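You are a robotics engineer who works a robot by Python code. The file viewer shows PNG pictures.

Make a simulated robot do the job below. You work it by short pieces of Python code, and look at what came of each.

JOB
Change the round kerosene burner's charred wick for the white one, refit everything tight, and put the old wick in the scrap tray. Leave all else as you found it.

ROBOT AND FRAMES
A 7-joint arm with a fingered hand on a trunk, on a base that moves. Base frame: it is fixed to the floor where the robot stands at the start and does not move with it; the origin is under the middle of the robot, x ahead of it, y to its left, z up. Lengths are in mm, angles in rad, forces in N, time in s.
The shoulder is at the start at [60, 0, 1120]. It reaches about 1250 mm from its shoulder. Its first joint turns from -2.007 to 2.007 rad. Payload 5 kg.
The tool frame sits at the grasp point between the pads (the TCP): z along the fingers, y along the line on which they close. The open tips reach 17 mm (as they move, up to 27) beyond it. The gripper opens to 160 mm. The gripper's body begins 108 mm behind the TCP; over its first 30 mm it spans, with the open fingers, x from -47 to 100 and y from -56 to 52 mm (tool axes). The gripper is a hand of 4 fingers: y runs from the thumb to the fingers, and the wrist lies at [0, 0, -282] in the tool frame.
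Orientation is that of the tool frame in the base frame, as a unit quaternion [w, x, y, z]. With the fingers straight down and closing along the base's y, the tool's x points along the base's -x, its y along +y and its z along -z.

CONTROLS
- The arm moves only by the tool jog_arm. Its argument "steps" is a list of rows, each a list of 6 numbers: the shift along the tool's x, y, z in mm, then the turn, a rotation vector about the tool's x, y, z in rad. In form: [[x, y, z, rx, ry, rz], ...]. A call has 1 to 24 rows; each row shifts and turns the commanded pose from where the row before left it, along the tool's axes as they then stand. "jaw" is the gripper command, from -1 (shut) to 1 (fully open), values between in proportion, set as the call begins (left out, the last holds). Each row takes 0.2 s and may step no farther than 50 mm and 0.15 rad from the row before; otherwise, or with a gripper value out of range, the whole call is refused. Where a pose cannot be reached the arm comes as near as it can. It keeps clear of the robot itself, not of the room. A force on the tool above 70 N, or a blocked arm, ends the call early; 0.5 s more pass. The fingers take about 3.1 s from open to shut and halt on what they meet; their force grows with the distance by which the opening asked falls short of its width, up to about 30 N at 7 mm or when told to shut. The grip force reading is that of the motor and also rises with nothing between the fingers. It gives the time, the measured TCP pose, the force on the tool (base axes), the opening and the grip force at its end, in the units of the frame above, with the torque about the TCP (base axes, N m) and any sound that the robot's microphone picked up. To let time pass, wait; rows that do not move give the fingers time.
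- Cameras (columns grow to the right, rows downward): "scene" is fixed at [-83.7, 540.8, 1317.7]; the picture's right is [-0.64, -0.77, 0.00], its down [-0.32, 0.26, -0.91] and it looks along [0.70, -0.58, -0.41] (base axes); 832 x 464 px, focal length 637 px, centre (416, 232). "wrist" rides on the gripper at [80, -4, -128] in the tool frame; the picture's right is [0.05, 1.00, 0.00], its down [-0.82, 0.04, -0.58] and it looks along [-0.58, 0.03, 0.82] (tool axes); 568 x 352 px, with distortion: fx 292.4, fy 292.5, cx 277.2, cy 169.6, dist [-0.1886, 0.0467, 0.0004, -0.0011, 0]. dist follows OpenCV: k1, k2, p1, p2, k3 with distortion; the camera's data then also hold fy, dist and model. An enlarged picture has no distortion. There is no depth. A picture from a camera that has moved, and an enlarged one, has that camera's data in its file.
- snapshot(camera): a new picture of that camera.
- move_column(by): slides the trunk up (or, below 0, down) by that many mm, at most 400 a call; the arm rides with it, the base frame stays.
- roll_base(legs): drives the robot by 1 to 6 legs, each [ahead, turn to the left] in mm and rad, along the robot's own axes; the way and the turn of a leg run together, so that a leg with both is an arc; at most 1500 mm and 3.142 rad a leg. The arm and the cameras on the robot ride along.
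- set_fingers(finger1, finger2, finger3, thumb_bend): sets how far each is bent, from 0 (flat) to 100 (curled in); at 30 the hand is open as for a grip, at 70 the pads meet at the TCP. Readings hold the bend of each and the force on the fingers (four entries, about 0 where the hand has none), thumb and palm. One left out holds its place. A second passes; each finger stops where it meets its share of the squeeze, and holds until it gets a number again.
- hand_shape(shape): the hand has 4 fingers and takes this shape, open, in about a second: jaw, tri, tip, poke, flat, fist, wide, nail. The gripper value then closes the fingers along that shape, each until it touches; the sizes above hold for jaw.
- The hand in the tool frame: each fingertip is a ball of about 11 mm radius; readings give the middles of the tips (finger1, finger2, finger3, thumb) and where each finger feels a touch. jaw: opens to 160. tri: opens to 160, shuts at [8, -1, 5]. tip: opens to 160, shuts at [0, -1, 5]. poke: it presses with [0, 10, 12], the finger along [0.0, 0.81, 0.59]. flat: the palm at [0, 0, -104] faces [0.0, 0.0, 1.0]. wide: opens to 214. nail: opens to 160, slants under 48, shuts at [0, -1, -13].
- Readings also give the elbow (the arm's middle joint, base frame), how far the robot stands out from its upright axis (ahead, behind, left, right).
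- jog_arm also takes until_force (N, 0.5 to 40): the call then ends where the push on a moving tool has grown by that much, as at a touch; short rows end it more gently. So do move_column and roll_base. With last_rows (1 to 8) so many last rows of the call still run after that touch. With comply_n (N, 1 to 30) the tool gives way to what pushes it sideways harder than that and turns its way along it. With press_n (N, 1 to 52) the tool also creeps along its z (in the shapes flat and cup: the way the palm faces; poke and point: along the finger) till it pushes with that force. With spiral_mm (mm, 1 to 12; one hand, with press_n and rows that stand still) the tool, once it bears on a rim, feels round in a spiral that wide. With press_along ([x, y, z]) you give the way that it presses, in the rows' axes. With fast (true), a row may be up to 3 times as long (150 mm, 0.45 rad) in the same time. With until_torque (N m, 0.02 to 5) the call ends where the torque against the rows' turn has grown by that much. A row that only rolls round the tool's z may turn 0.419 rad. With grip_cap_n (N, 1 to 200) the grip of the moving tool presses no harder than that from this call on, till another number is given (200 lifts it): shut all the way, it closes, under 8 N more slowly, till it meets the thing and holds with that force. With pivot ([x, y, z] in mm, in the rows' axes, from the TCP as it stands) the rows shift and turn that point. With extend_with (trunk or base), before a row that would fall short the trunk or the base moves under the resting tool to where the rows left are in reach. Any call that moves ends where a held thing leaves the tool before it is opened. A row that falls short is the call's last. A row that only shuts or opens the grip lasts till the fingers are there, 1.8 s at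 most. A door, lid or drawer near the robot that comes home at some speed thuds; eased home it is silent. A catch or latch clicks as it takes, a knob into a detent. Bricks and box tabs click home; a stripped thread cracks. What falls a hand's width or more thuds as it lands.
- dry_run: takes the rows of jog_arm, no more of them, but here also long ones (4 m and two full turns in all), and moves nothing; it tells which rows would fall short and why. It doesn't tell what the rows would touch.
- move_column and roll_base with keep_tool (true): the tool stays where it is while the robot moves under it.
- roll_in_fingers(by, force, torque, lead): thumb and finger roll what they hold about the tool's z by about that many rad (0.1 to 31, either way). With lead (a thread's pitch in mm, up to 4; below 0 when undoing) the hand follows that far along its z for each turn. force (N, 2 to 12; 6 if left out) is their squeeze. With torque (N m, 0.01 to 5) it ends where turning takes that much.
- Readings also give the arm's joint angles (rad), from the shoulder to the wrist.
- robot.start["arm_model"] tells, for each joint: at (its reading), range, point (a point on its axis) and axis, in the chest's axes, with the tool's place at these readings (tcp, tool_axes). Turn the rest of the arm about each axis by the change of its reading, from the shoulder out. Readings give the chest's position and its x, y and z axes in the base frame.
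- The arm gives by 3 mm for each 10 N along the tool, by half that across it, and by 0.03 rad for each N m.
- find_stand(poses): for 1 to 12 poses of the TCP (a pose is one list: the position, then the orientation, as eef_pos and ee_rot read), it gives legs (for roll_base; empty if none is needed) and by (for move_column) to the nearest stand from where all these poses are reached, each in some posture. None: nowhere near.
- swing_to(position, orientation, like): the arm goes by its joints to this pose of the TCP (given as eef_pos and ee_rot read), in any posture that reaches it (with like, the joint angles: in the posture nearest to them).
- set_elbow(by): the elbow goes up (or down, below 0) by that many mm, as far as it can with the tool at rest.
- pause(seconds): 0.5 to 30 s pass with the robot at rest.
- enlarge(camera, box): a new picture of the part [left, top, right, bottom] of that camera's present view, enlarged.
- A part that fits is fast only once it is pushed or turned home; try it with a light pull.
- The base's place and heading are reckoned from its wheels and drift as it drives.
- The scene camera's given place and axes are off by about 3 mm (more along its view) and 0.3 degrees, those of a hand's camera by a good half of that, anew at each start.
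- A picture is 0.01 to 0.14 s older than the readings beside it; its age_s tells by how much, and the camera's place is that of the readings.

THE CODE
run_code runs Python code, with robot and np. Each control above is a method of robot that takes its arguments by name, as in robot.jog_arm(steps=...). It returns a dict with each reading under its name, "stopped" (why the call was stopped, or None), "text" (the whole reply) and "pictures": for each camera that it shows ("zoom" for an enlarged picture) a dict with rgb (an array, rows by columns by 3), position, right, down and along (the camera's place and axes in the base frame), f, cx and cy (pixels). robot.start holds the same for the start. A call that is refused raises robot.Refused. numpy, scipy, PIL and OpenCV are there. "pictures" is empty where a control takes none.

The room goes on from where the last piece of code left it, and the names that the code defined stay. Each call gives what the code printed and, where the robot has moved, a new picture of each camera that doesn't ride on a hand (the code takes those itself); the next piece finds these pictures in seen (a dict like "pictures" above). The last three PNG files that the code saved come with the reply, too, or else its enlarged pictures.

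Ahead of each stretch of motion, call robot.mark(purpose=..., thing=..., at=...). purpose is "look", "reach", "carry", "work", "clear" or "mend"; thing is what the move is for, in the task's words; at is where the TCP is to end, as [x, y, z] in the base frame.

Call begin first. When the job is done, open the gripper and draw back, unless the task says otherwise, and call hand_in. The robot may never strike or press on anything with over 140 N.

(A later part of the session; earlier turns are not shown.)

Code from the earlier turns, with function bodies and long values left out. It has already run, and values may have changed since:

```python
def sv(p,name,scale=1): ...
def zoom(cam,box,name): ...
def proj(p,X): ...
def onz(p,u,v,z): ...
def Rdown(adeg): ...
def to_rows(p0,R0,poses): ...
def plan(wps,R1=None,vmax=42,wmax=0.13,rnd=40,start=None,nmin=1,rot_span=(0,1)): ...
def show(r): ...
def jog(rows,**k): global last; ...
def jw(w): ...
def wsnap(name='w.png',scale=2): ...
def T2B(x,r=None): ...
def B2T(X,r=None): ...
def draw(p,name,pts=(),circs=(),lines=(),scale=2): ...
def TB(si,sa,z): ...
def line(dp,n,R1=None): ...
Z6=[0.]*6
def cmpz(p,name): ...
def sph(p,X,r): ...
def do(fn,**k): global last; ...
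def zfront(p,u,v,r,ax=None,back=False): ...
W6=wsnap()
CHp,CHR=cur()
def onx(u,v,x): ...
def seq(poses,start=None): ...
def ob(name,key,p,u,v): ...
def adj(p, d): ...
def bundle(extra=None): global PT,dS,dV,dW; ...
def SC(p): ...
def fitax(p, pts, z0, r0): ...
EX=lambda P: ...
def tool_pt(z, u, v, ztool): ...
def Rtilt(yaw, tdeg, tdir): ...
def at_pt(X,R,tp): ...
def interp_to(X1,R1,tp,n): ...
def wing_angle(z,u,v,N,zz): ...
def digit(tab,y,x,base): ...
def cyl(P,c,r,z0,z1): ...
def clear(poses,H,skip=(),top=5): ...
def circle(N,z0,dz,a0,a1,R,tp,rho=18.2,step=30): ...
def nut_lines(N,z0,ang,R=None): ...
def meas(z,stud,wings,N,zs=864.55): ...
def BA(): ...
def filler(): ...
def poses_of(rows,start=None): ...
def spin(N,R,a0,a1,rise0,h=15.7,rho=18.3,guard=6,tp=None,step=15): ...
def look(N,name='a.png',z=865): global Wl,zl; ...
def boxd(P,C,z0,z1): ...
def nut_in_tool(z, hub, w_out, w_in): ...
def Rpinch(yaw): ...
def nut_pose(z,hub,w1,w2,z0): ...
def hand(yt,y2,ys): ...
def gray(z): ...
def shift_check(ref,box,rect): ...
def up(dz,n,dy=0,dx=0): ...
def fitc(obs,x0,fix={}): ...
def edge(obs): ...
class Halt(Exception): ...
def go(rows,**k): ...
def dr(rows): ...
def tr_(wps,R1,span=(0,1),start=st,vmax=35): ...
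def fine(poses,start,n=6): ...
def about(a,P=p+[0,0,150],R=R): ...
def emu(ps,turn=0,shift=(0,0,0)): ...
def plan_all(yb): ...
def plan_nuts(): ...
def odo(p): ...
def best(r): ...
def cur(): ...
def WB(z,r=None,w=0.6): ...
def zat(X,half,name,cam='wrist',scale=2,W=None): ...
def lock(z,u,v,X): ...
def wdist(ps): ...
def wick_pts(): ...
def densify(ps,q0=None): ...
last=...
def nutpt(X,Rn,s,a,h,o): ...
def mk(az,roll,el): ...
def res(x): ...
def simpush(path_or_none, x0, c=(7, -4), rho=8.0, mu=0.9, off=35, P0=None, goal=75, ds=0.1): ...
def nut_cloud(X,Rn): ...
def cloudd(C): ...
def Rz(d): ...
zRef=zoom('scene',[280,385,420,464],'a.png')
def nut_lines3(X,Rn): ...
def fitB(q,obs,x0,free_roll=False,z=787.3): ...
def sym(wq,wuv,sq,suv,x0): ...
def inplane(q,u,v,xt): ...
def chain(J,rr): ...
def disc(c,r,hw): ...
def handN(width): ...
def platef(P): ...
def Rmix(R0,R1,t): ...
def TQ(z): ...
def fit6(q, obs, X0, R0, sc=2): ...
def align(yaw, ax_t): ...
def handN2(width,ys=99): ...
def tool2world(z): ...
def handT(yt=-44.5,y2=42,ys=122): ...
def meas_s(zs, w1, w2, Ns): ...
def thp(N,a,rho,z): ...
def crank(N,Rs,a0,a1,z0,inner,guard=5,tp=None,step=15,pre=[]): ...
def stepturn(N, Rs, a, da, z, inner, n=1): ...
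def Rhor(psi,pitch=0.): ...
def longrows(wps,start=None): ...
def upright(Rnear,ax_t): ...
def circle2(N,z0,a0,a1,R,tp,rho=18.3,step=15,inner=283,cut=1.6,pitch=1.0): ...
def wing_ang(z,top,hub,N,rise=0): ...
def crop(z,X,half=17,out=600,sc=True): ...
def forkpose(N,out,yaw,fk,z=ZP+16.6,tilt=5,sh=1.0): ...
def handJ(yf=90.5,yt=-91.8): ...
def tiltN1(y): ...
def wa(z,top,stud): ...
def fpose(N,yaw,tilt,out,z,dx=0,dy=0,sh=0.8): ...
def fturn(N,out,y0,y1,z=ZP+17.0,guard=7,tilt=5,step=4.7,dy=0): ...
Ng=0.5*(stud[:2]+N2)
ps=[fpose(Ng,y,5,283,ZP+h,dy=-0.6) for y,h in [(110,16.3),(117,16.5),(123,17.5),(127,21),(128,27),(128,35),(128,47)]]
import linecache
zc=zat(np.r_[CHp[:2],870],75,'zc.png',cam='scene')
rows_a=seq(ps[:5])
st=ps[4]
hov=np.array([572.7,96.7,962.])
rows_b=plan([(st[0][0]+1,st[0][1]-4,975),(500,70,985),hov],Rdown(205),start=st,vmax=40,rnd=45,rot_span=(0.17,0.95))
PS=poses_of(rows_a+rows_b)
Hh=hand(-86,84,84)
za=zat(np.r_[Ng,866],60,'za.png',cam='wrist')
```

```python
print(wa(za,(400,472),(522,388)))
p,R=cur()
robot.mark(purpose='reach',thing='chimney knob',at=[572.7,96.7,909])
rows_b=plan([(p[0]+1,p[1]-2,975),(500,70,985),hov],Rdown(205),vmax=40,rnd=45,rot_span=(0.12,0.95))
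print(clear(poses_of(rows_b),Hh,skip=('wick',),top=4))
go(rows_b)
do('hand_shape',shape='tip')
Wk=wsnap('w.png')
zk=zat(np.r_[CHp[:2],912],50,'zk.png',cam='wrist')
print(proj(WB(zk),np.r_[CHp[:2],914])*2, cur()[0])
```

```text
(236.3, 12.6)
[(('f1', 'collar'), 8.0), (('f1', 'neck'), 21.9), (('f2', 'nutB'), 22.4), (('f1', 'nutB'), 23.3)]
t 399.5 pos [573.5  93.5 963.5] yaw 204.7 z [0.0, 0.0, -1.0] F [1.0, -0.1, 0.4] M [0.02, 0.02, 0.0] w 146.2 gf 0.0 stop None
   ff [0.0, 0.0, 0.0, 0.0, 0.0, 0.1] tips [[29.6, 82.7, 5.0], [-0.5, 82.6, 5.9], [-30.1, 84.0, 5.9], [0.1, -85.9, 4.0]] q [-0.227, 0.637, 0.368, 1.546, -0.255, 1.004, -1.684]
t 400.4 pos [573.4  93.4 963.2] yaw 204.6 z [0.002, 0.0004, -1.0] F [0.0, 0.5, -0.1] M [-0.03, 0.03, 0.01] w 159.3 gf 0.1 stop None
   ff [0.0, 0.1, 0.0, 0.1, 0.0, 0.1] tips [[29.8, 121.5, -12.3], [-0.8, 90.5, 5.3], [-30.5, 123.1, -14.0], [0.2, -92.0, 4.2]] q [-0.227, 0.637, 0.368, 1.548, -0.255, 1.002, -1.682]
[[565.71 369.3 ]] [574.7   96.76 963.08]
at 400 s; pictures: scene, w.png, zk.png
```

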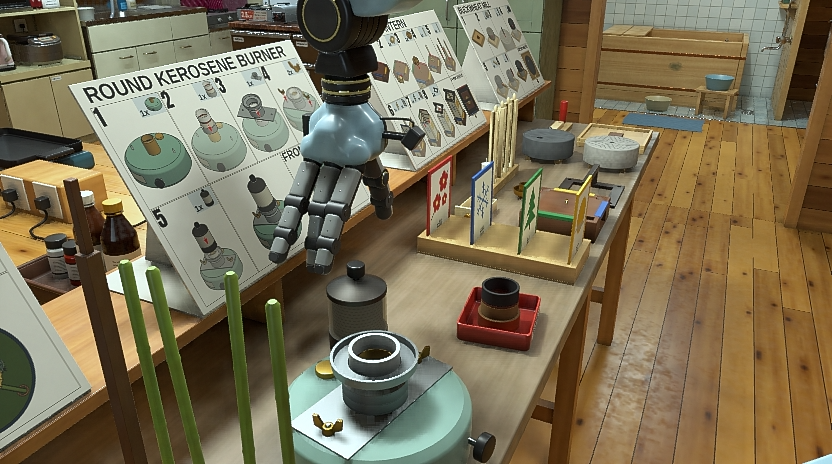

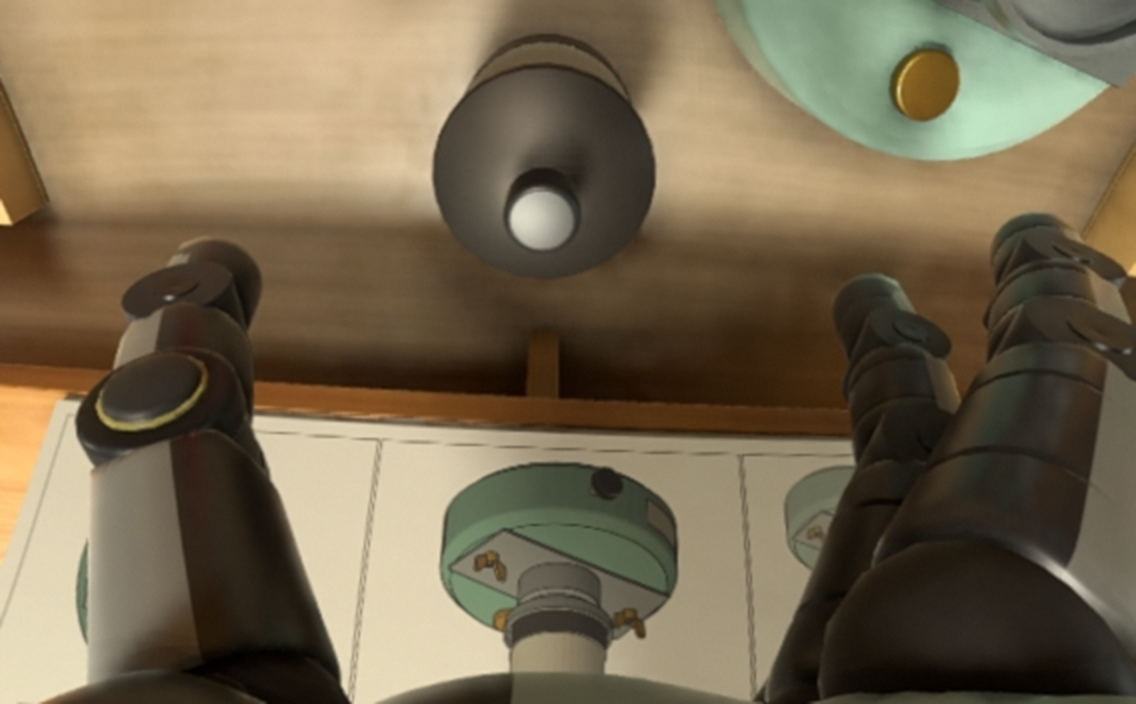

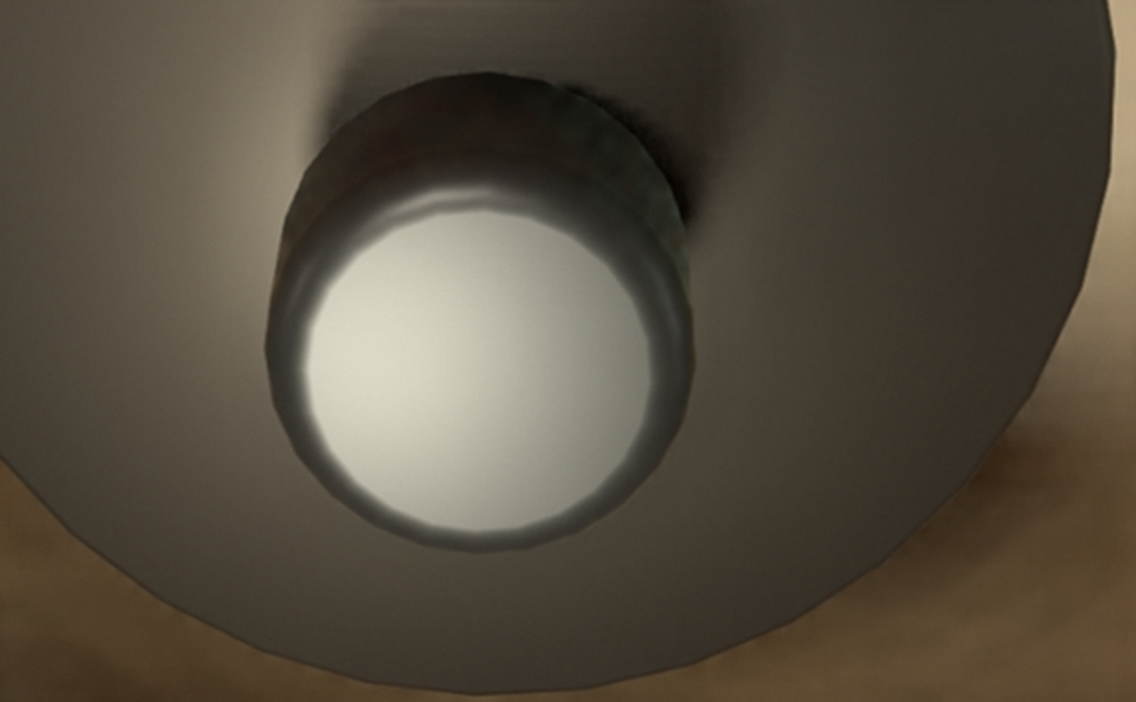

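```python
q=tool2world(zk); kn=onz(q,479/2,370/2,912.2); print(kn, onz(WB(zk),479/2,370/2,912.2))
a=onz(q,266/2,352/2,909.5); b=onz(q,694/2,352/2,909.5); print('dia',np.linalg.norm(a-b),(a+b)/2)
print(onz(SC(zc),415,73,912.2))
# where the knob lay in the tool frame when held earlier
zz=W6; print(W6.keys())
```

```text
[575.36  92.56 912.2 ] [575.84  92.48 912.2 ]
dia 25.96678524353422 [575.37  92.58 909.5 ]
[577.18  91.84 912.2 ]
dict_keys(['position', 'right', 'down', 'along', 'f', 'cx', 'cy', 'fy', 'dist', 'model', 'age_s', 'rgb'])
at 400 s; pictures: none, as the robot has not moved
```

```python
KN=np.array([575.4,92.6])
tg=np.r_[KN+(Rdown(205)@np.array([0.4,1.0,0]))[:2],908.8]
robot.mark(purpose='reach',thing='chimney knob',at=tg.round(1).tolist())
go(plan([(tg[0],tg[1],940),tg],Rdown(205),nmin=10,rnd=15)+[Z6],jaw=jw(42))
print(cur()[0],tg)
zk=zat(np.r_[KN,908],80,'zk.png',cam='wrist')
zc=zat(np.r_[KN,890],60,'zc.png',cam='scene')
```

```text
t 403.1 pos [572.6  88.7 907.2] yaw 205.1 z [-0.0039, -0.0009, -1.0] F [0.3, 0.3, 0.5] M [-0.01, 0.02, 0.02] w 45.8 gf 0.0 stop None
   ff [0.0, 0.0, 0.0, 0.1, 0.0, 0.0] tips [[30.6, 123.8, -13.1], [0.5, 28.9, 6.1], [-29.8, 119.4, -11.1], [-0.5, -37.9, 3.7]] q [-0.23, 0.693, 0.353, 1.585, -0.283, 0.916, -1.674]
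[573.35  91.71 907.37] [574.61  93.34 908.8 ]
at 403 s; pictures: scene, zk.png, zc.png
```

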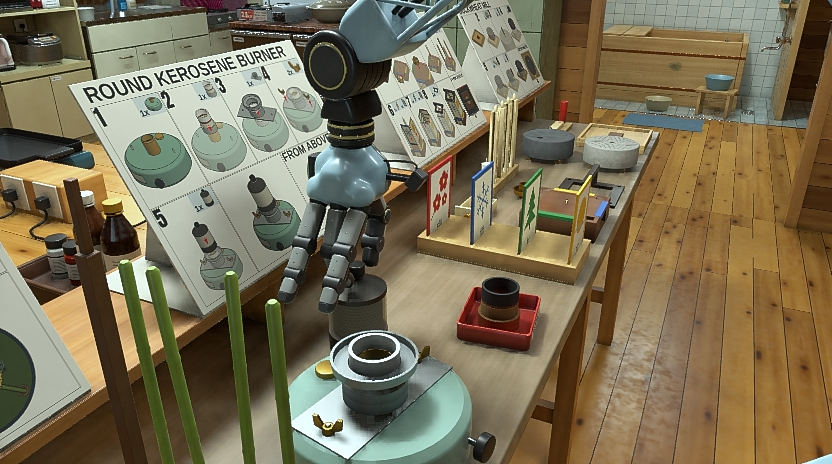

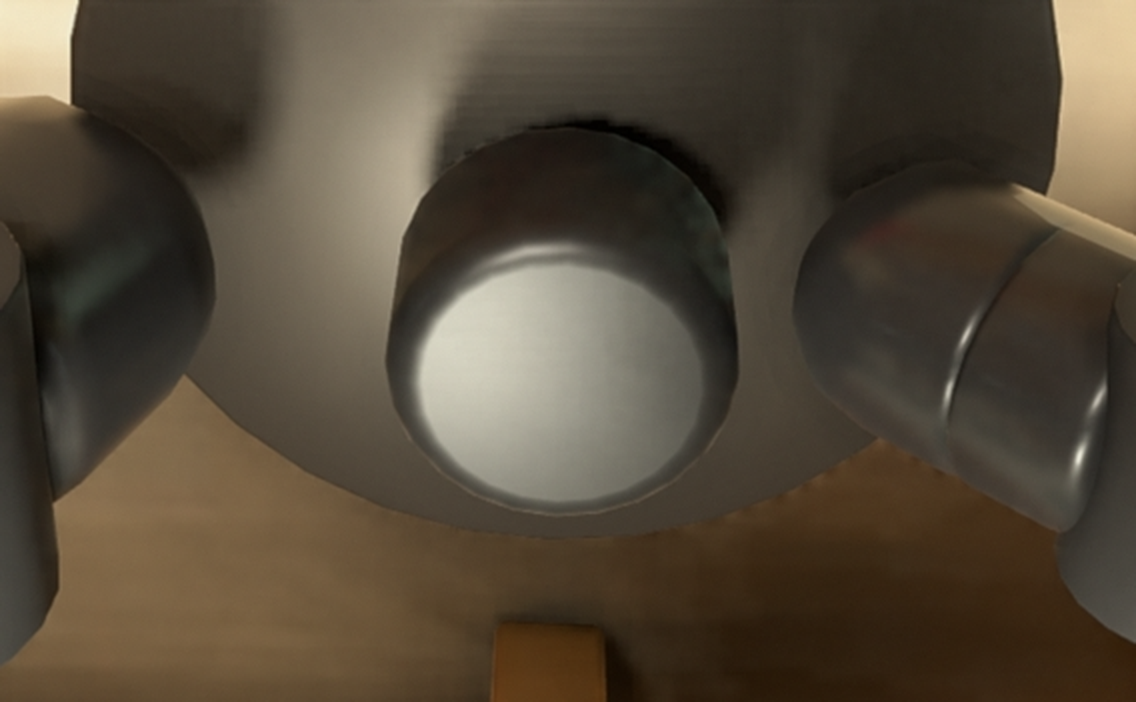

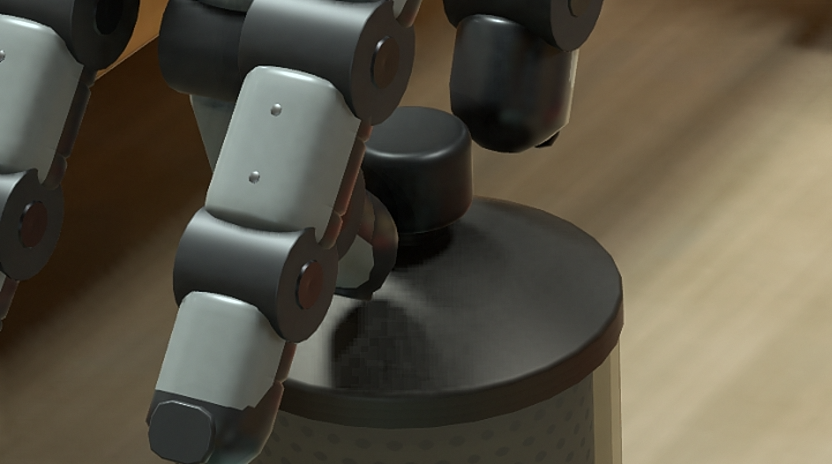

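```python
t=TQ(zk)
for zt in (-7,-5,-3,-1,1):
    a=onz(t,386/2,365/2,zt+2.7); b=onz(t,738/2,365/2,zt+2.7); print(zt,onz(t,561/2,381/2,zt).round(1),round(np.linalg.norm(a-b),1),((a+b)/2).round(1))
print(onz(tool2world(zk),561/2,381/2,912.2))
```

```text
-7 [-0.2 -1.  -7. ] 25.6 [-0.6 -0.9 -4.3]
-5 [-1.5 -0.9 -5. ] 26.0 [-1.9 -0.9 -2.3]
-3 [-2.8 -0.9 -3. ] 26.4 [-3.2 -0.8 -0.3]
-1 [-4.1 -0.8 -1. ] 26.8 [-4.4 -0.8  1.7]
1 [-5.5 -0.8  1. ] 27.2 [-5.7 -0.7  3.7]
[575.2   91.54 912.2 ]
at 403 s; pictures: none, as the robot has not moved
```

```python
jog([[-1.1,0,-0.8,0,0,0]],jaw=jw(32))
jog([Z6],jaw=-1,grip_cap_n=25)
print(last['text'])
```

```text
t 403.8 pos [573.2  90.2 910.3] yaw 205.1 z [-0.0039, -0.0009, -1.0] F [-0.2, 0.4, 0.9] M [-0.03, -0.03, 0.02] w 36.7 gf 4.3 stop None
   ff [0.1, 0.0, 0.0, 0.0, 0.0, 0.0] tips [[29.9, 124.0, -15.2], [0.0, 27.2, 5.4], [-30.0, 122.5, -12.5], [-0.3, -32.3, 4.0]] q [-0.23, 0.693, 0.354, 1.581, -0.283, 0.918, -1.674]
t 406.0 pos [573.3  89.9 910.5] yaw 205.1 z [-0.002, -0.0004, -1.0] F [0.1, 0.2, 1.1] M [0.05, -0.01, -0.01] w 19.8 gf 25.1 stop None
   ff [0.0, 22.2, 0.0, 0.0, 22.1, 0.1] tips [[29.8, 99.3, 3.2], [0.0, 19.1, 5.9], [-29.7, 108.6, -0.9], [0.3, -23.2, 4.5]] q [-0.23, 0.693, 0.354, 1.581, -0.281, 0.918, -1.674]
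   >> ['mean force: [-0.1, 0.34, -0.03]', 'touch: [-, [0.1, 11.3, 5.6], -, [0.0, -13.8, 4.0]]']
time: 406.0
eef_pos: [573.3, 89.9, 910.5]
ee_rot: [-0.001, -0.217, 0.976, 0.0]
wrist_force: [0.1, 0.2, 1.1]
mean force: [-0.1, 0.34, -0.03]
moment: [0.05, -0.01, -0.01]
grip_width: 19.8
grasp_force: 25.1
shape: tip
bend: [23.0, 66.0, 16.0, 64.0]
finger forces: [0.0, 22.2, 0.0, 0.0, 22.1, 0.1]
fingertips: [[29.8, 99.3, 3.2], [0.0, 19.1, 5.9], [-29.7, 108.6, -0.9], [0.3, -23.2, 4.5]]
touch: [-, [0.1, 11.3, 5.6], -, [0.0, -13.8, 4.0]]
joint angles: [-0.23, 0.693, 0.354, 1.581, -0.281, 0.918, -1.674]
elbow: [201.2, -27.5, 1437.0]
joints allow a turn about the tool's z of: [2.094, -1.745]
trunk travel left (down, up): [-436.0, 554.0]
robot x, y, heading: [-204.1, 17.6, -0.345]
stands out: [777.0, 310.0, 447.0, 350.0]
chest position: [-205.1, 19.1, 1079.4]
chest axes: [[0.9399, -0.3414, -0.0002], [0.3414, 0.9399, -0.0002], [0.0003, 0.0001, 1.0]]
at 406 s; pictures: scene
```

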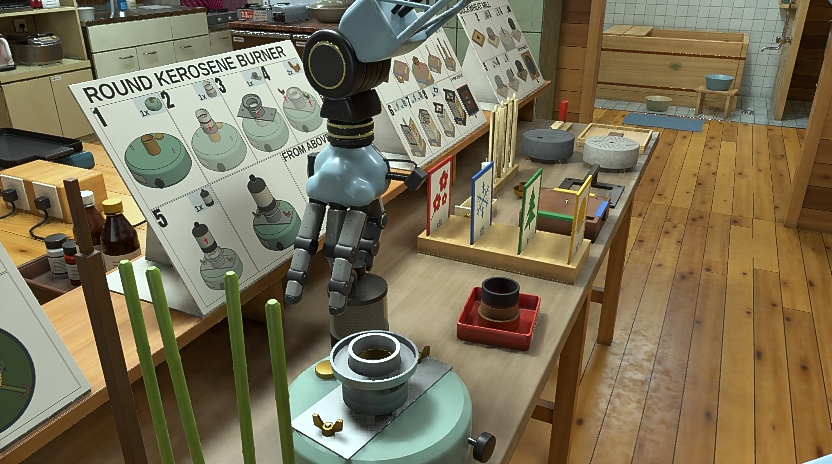

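```python
Gp2,GR2=cur(); print(Gp2)
zk0=zat(np.r_[KN,908],80,None,cam='wrist'); Wg=wsnap(None)
Rf=Rdown(235)
AXn=np.array([391.2,195.0])
tgt=np.r_[AXn+(Rf@np.array([0.0,1.2,0]))[:2],1062]
robot.mark(purpose='carry',thing='chimney',at=[tgt[0].round(1),tgt[1].round(1),1026])
rows=plan([(Gp2[0]-2,Gp2[1]+1,1010),(500,134,1078),(tgt[0]+12,tgt[1]-7,1078),tgt],Rf,vmax=30,rnd=50,rot_span=(0.15,0.9))
PS=poses_of(rows)
Hc=handT(-23,19,100); Hc['chim']=np.array([[r*np.cos(a),r*np.sin(a),z,1] for a in np.linspace(0,6.28,25) for r,z in [(45,25),(45,80),(45,131),(28,131),(10,131)]])
print(len(rows),clear(PS[3:],Hc,skip=('wick','chimney'),top=6))
print(robot.dry_run(steps=rows[:24])['text'])
```

```text
[574.65  92.77 909.44]
13 [(('chim', 'newwick'), 14.0), (('chim', 'collar'), 24.0), (('chim', 'neck'), 34.0), (('chim', 'sheet'), 48.9), (('chim', 'shelf'), 49.9), (('chim', 'tank'), 53.5)]
every row is in reach
fingertips at the last pose, as now bent (base frame): [[292.0, 226.0, 1059.0], [374.0, 204.0, 1056.0], [319.0, 280.0, 1063.0], [409.0, 180.0, 1058.0]]
at 406 s; pictures: scene, 844_zoom.png
```

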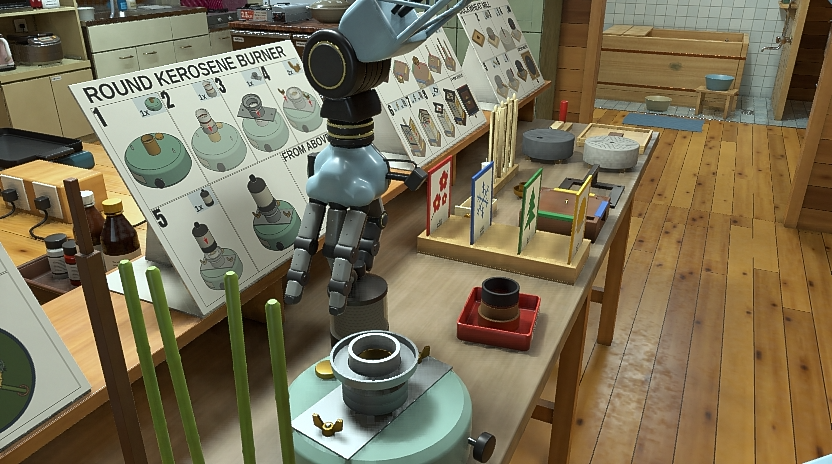

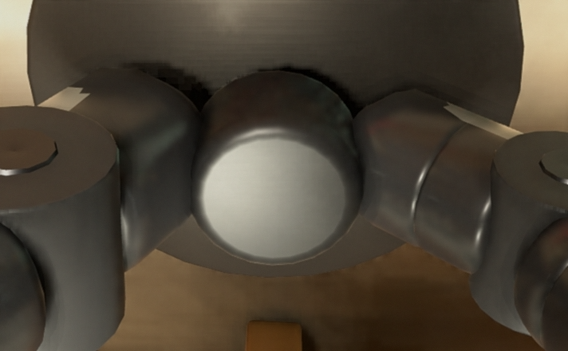

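```python
zcol=zoom('scene',[300,322,460,412],'zcol.png')
rows=plan([(Gp2[0]-2,Gp2[1]+1,1010),(500,134,1078),(tgt[0]+12,tgt[1]-7,1078),tgt],Rf,vmax=24,rnd=50,rot_span=(0.15,0.9))
go(rows+[Z6,Z6])
print(cur()[0],tgt)
Wh=wsnap('w.png')
zh=zoom('scene',[290,270,470,412],'zh.png')
```

```text
t 409.9 pos [ 389.5  192.9 1061.4] yaw 234.6 z [-0.0017, -0.0054, -1.0] F [-0.3, -0.4, -3.5] M [-0.03, 0.05, -0.01] w 20.0 gf 25.0 stop None
   ff [0.1, 22.2, 0.0, 0.1, 22.1, 0.0] tips [[30.2, 95.4, 3.7], [0.0, 19.1, 5.9], [-30.1, 96.2, 4.0], [0.3, -23.2, 4.5]] q [-0.185, 0.284, 0.604, 1.895, -0.192, 1.019, -2.002]
   >> ['mean force: [-0.54, 0.31, -3.45]', 'touch: [-, [0.4, 12.5, 6.1], -, [0.7, -12.5, 4.2]]']
[ 390.83  195.95 1061.31] [ 390.22  195.69 1062.  ]
at 410 s; pictures: scene, zcol.png, w.png, zh.png
```

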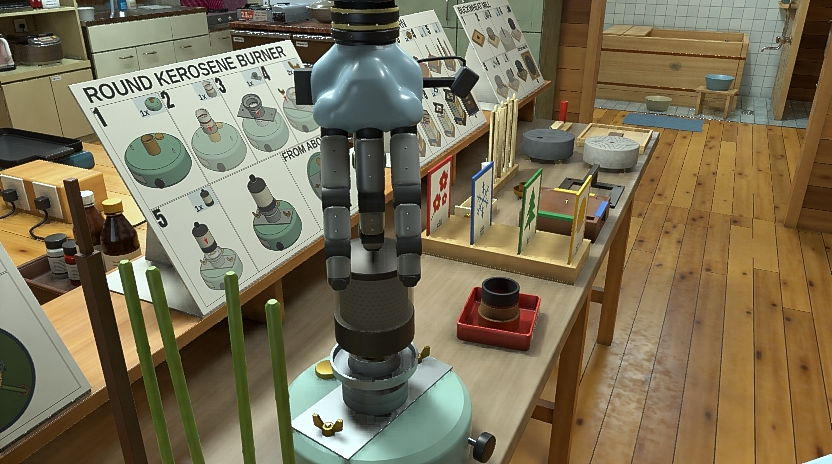

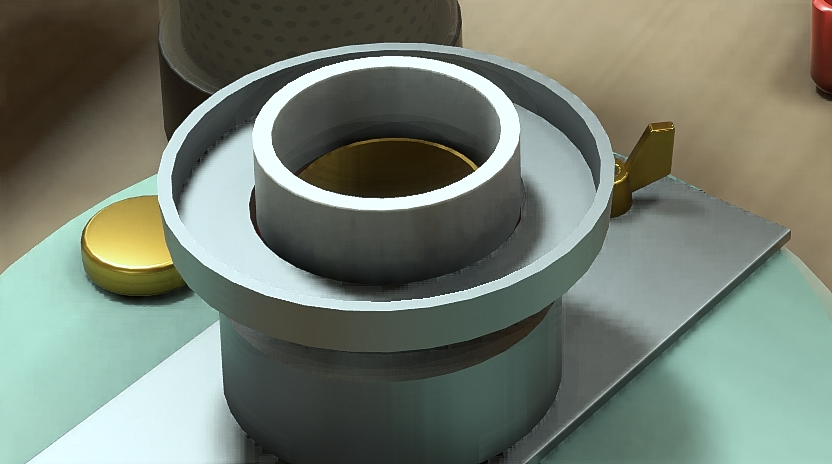

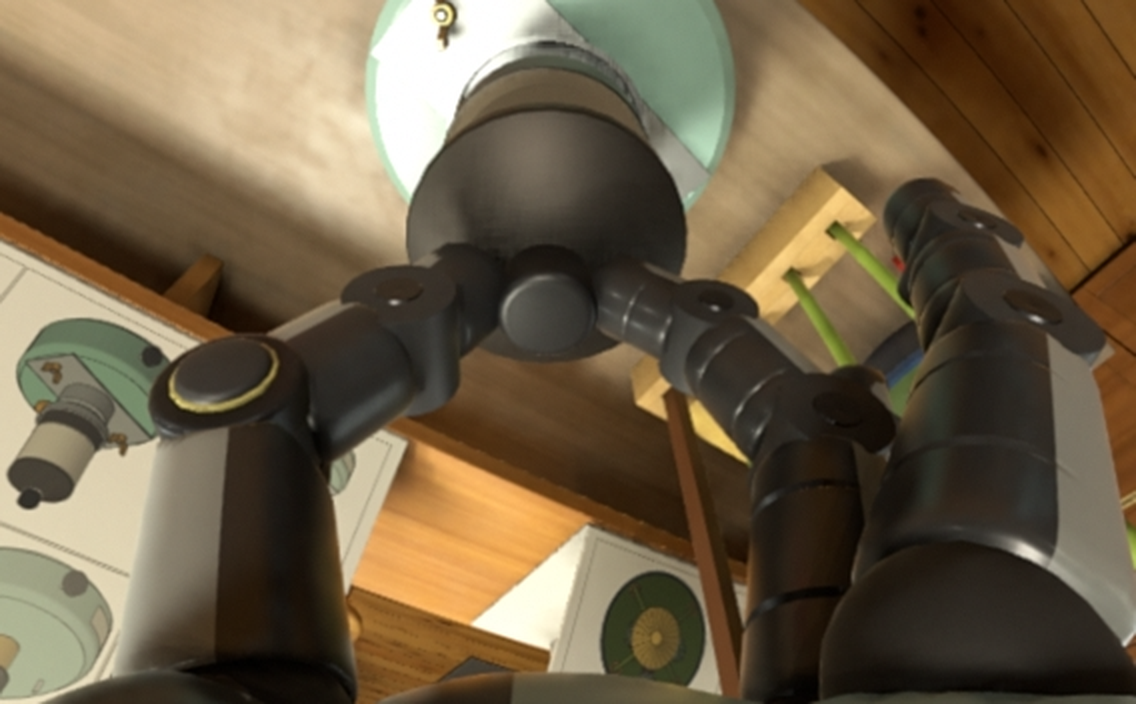

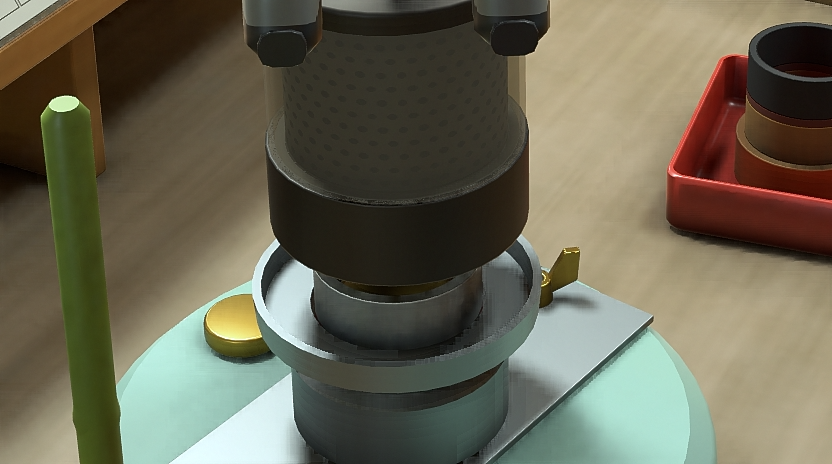

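```python
zw=zoom('wrist',[208,8,338,88],'a.png'); sv(zw,'a.png',2)
zh=zoom('scene',[322,305,426,395],'b.png')
print(zh['rgb'].shape, zw['rgb'].shape)
```

```text
(464, 832, 3) (351, 568, 3)
at 410 s; pictures: a.png, b.png
```

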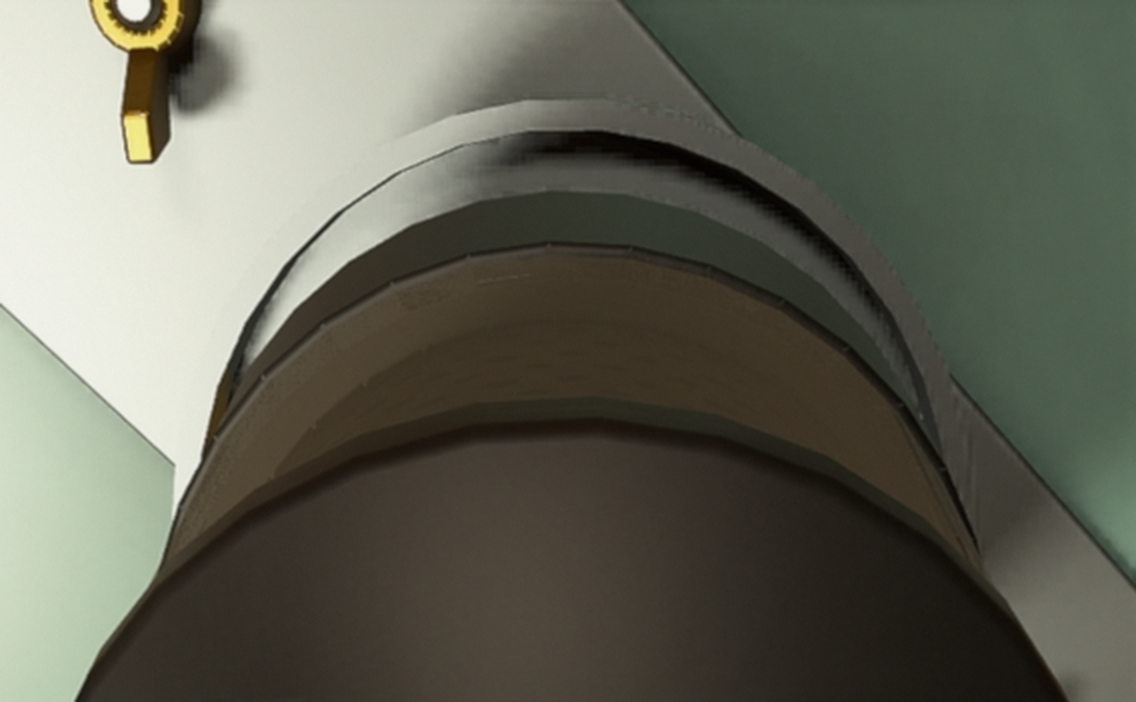

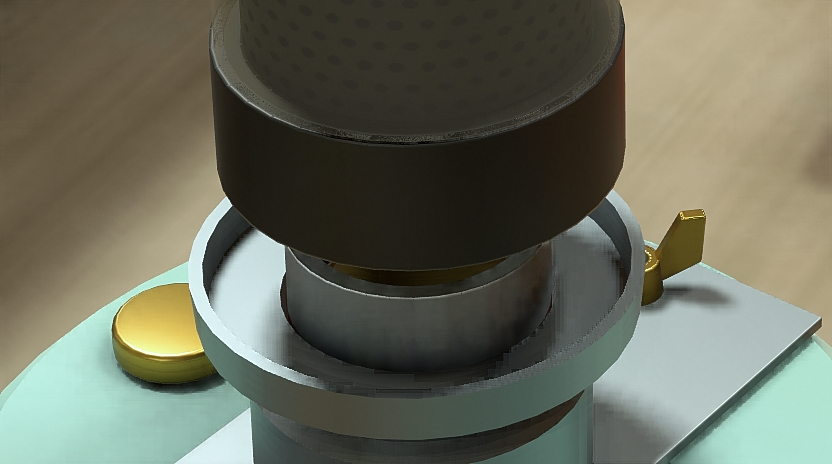

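```python
qw=tool2world(zw); qs=SC(zh)
h=lambda L:[(u/2,v/2) for u,v in L]
col_in=h([(245,328),(290,262),(340,213),(397,174),(460,146),(530,131),(600,130),(670,143),(740,170),(800,212),(855,265),(897,330),(925,395)])
foot_w=h([(250,372),(290,316),(345,262),(410,225),(480,201),(555,191),(630,194),(700,213),(770,246),(828,292),(872,345)])
foot_s=[(218,175),(232,204),(256,228),(288,247),(330,262),(372,269),(416,271),(465,267),(510,257),(550,241),(587,219),(610,193),(623,163)]
col_s=[(189,270),(195,305),(216,338),(250,366),(295,385),(350,396),(410,400),(470,395),(525,383),(572,362),(610,335),(636,300),(645,262)]
p,R=cur()
print('collar wrist',fitc([(qw,col_in)],[391,195,906,46],fix={2:906,3:46}))
print('collar scene',fitc([(qs,col_s)],[391,195,906,49],fix={2:906}))
for zf in (p[2]-129,p[2]-128,p[2]-127):
    print(zf,'foot wrist',fitc([(qw,foot_w)],[391,195,zf,43],fix={2:zf}))
    print(zf,'foot scene',fitc([(qs,foot_s)],[391,195,zf,43],fix={2:zf}))
print('both',fitc([(qw,foot_w),(qs,foot_s)],[391,195,932,43]))
```

```text
collar wrist (array([394.44, 194.35, 906.  ,  46.  ]), array([-0.8, -0.8, -0.8, -0.3,  0.4,  0.6,  0.7,  0.6,  1. , -0.4, -0.2, -1.2, -1.2]))
collar scene (array([393.28, 196.63, 906.  ,  48.66]), array([ 0.1, -0.3,  0.2,  1.4,  0.3, -1.7, -1.5, -1. ,  1. ,  0.9,  1.3,  0.2, -1.2]))
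932.3075985213502 foot wrist (array([393.44, 193.36, 932.31,  42.41]), array([-0.3, -0.1,  1. ,  0. , -0.5, -0.8,  0.1, -0. ,  0.8,  0.4, -0.6]))
932.3075985213502 foot scene (array([393.33, 194.81, 932.31,  42.66]), array([ 1. , -0.6, -0.7, -0.4,  0.3, -0. ,  0.1,  0.2,  0.4, -0.1,  0.8, -0.4, -0.3]))
933.3075985213502 foot wrist (array([393.27, 193.11, 933.31,  42.24]), array([-0.3, -0.1,  1. ,  0. , -0.5, -0.8,  0.1, -0. ,  0.8,  0.4, -0.6]))
933.3075985213502 foot scene (array([392.09, 195.7 , 933.31,  42.55]), array([ 1. , -0.6, -0.7, -0.4,  0.3, -0. ,  0.1,  0.2,  0.4, -0.1,  0.8, -0.4, -0.3]))
934.3075985213502 foot wrist (array([393.09, 192.86, 934.31,  42.08]), array([-0.3, -0.1,  1. ,  0. , -0.5, -0.8,  0.1, -0. ,  0.8,  0.4, -0.6]))
934.3075985213502 foot scene (array([390.85, 196.6 , 934.31,  42.43]), array([ 1. , -0.6, -0.7, -0.4,  0.3, -0. ,  0.1,  0.2,  0.4, -0.1,  0.8, -0.4, -0.3]))
both (array([393.96, 194.09, 932.02,  43.08]), array([-1.2, -0.4,  1.2,  0.6,  0.4,  0.2,  1.1,  0.8,  1.3,  0.5, -0.9,  0.5, -0.6, -0.4,  0. ,  0.7,  0.4,  0.4,  0.4,  0.3, -0.6, -0.1, -2. , -2.8]))
at 410 s; pictures: none, as the robot has not moved
```

```python
jog(line([0.9,1.0,-8],2)+line([0,0,-20],4)+line([0,0,-12],6),until_force=4)
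print(cur()[0])
zh=zoom('scene',[322,315,426,405],'b.png')
```

```text
t 412.8 pos [ 390.6  194.4 1026.5] yaw 234.7 z [-0.0018, -0.0009, -1.0] F [-0.4, 0.7, -2.0] M [0.02, 0.03, -0.03] w 20.0 gf 25.1 stop stopped in row 12: the force on the tool changed by as much as was asked; the commanded pose now lies on the row's line, as far along as the tool got
   ff [0.0, 22.7, 0.0, 0.1, 22.9, 0.0] tips [[30.2, 95.4, 3.7], [0.0, 19.1, 5.9], [-30.1, 96.2, 4.0], [0.3, -23.2, 4.5]] q [-0.201, 0.325, 0.593, 1.93, -0.222, 0.953, -1.974]
   >> ['touch: [-, [-0.1, 11.3, 6.0], -, [-0.5, -13.4, 3.5]]', "stopped in row 12: the force on the tool changed by as much as was asked; the commanded pose now lies on the row's line, as far along as the tool got"]
[ 391.14  197.49 1026.02]
at 413 s; pictures: scene, b.png
```

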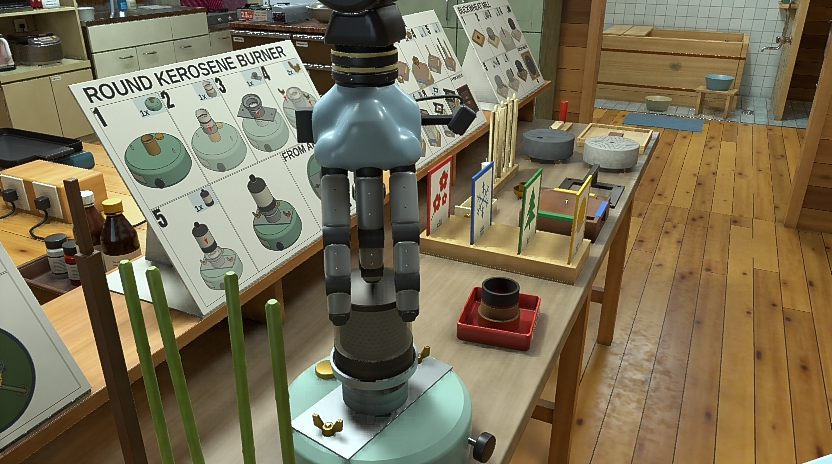

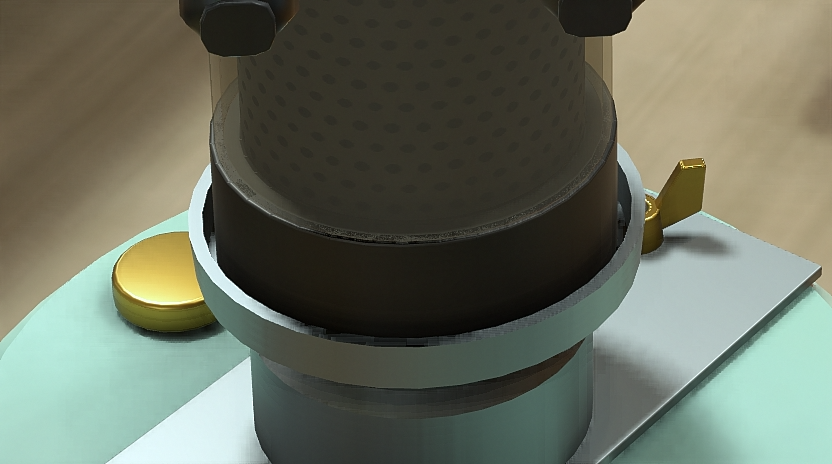

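```python
robot.mark(purpose='work',thing='chimney',at=[391,197.5,1025])
jog([[0,0,1.0,0,0,0],[0,0,1.0,0,0,0],Z6,Z6],until_force=9)
print(cur()[0])
zh2=zoom('scene',[322,315,426,405],'b.png')
```

```text
t 413.8 pos [ 390.9  194.2 1026.1] yaw 234.7 z [-0.0009, -0.0027, -1.0] F [0.9, -1.9, 2.1] M [0.02, 0.03, -0.02] w 20.0 gf 25.0 stop None
   ff [0.1, 22.8, 0.0, 0.1, 24.1, 0.0] tips [[30.2, 95.4, 3.7], [0.0, 19.1, 5.9], [-30.1, 96.2, 4.0], [0.3, -23.2, 4.5]] q [-0.201, 0.325, 0.593, 1.93, -0.223, 0.953, -1.972]
   >> ['mean force: [0.64, -1.7, 2.72]', 'touch: [-, [0.4, 11.7, 5.9], -, [0.0, -12.8, 4.0]]']
[ 391.2   197.13 1025.97]
at 414 s; pictures: scene, b.png
```

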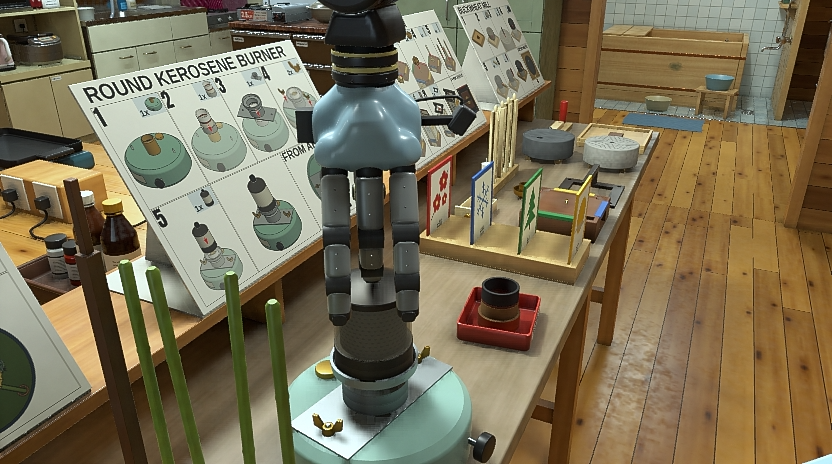

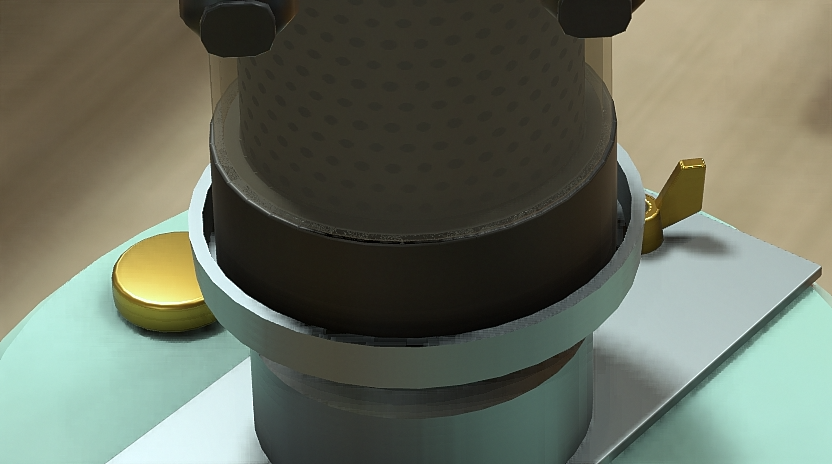

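```python
robot.mark(purpose='clear',thing='chimney',at=[300,90,1130])
jog([[0,0,-0.8,0,0,0],Z6,Z6],jaw=jw(50))
p,R=cur()
rows=plan([(p[0],p[1],1095),(300,90,1130)],Rdown(215),vmax=34,rnd=35,rot_span=(0.3,1))
print(clear(poses_of(rows),handT(-93,91,135),skip=('wick','chimney'),top=4))
print(robot.dry_run(steps=rows)['text'])
assert last['grip_width']>34
go(rows+[Z6],jaw=1)
S_end=robot.snapshot(camera='scene')['pictures']['scene']
ze=zoom('scene',[260,260,560,464],'a.png')
zt=zoom('scene',[440,265,560,360],'b.png')
We=wsnap('w.png')
```

```text
t 416.8 pos [ 391.1  195.2 1024.7] yaw 234.7 z [-0.0009, -0.0027, -1.0] F [0.0, -0.6, 0.3] M [0.0, -0.02, 0.03] w 50.0 gf 0.0 stop None
   ff [0.0, 0.0, 0.0, 0.1, 0.1, 0.0] tips [[29.8, 124.4, -14.7], [0.0, 36.4, 6.6], [-30.6, 122.5, -11.9], [-0.2, -37.8, 4.0]] q [-0.202, 0.328, 0.593, 1.932, -0.227, 0.948, -1.969]
   >> ['mean force: [-0.01, 0.01, -0.17]']
[(('f3', 'sticks'), 72.6), (('f1', 'sticks'), 110.2), (('f2', 'sticks'), 113.6), (('f2', 'newwick'), 119.5)]
every row is in reach
fingertips at the last pose, as now bent (base frame): [[203.0, 172.0, 1145.0], [279.0, 116.0, 1124.0], [254.0, 204.0, 1143.0], [321.0, 55.0, 1126.0]]
t 419.0 pos [ 299.    87.5 1130.1] yaw 214.9 z [-0.0031, 0.0032, -1.0] F [-0.6, 0.9, -0.6] M [0.01, 0.01, -0.01] w 159.8 gf 0.0 stop None
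   ff [0.0, 0.0, 0.1, 0.0, 0.0, 0.0] tips [[29.8, 124.4, -14.7], [0.3, 90.7, 5.5], [-30.6, 122.5, -11.9], [-0.2, -92.0, 4.1]] q [-0.012, -0.037, 0.515, 2.066, 0.023, 1.11, -2.012]
at 419 s; pictures: scene, a.png, b.png, w.png
```

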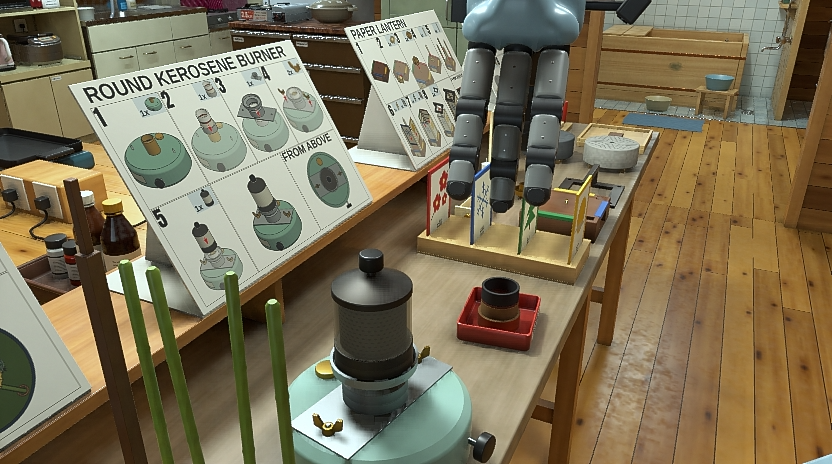

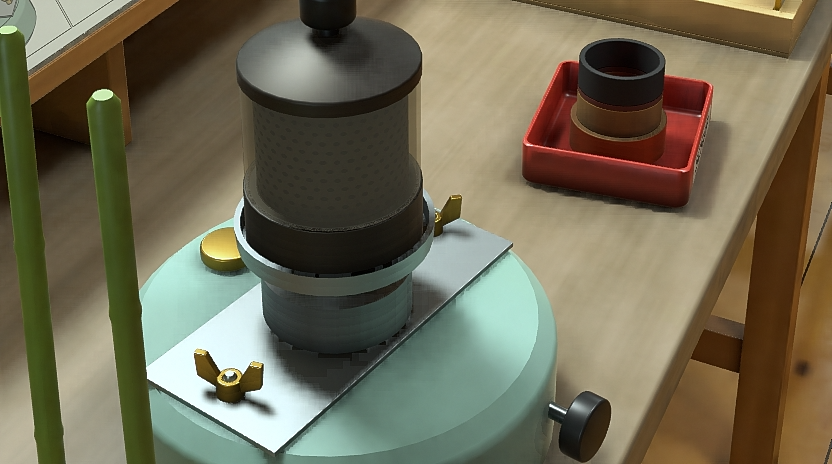

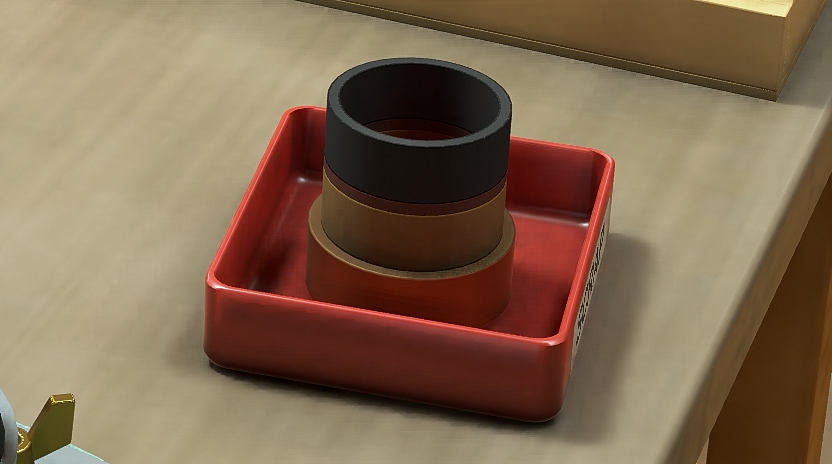

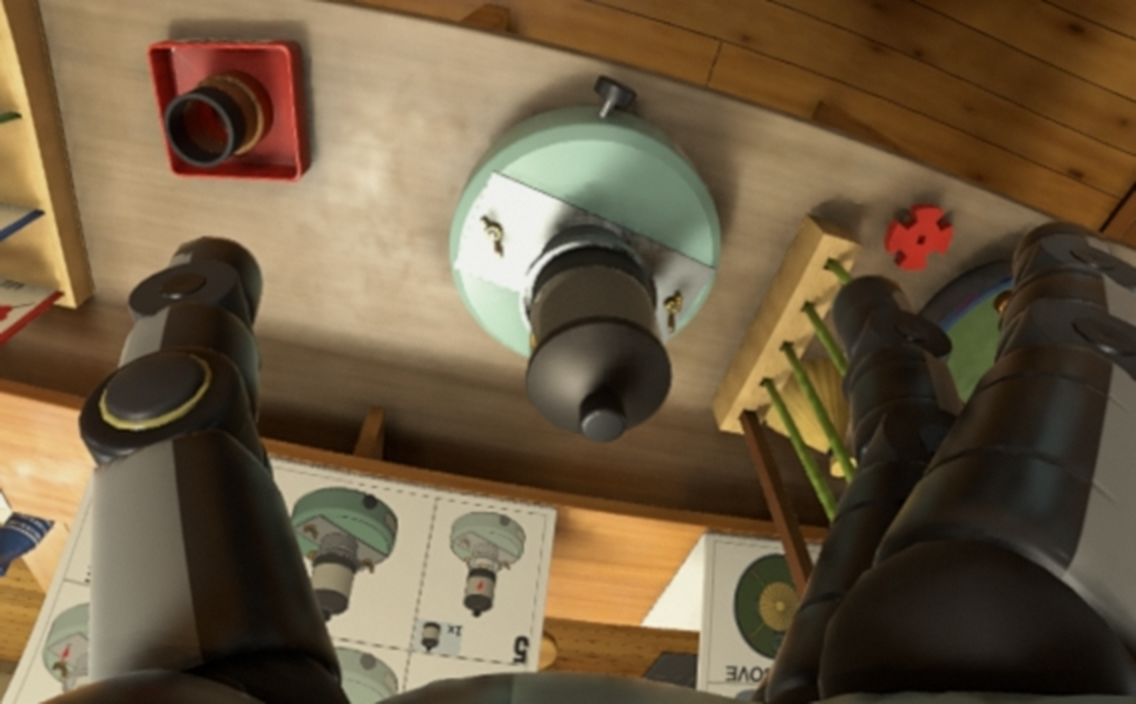

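```python
from PIL import Image
S0=robot.start['pictures']['scene']
im=np.vstack([S0['rgb'],S_end['rgb']]); Image.fromarray(im.astype(np.uint8)).save('a.png')
zk=zat(np.r_[391,197,1028],28,'zk.png',cam='wrist')
zc=zat(np.r_[391,197,1020],30,'zc.png',cam='scene')
```

```text
at 419 s; pictures: a.png, zk.png, zc.png
```

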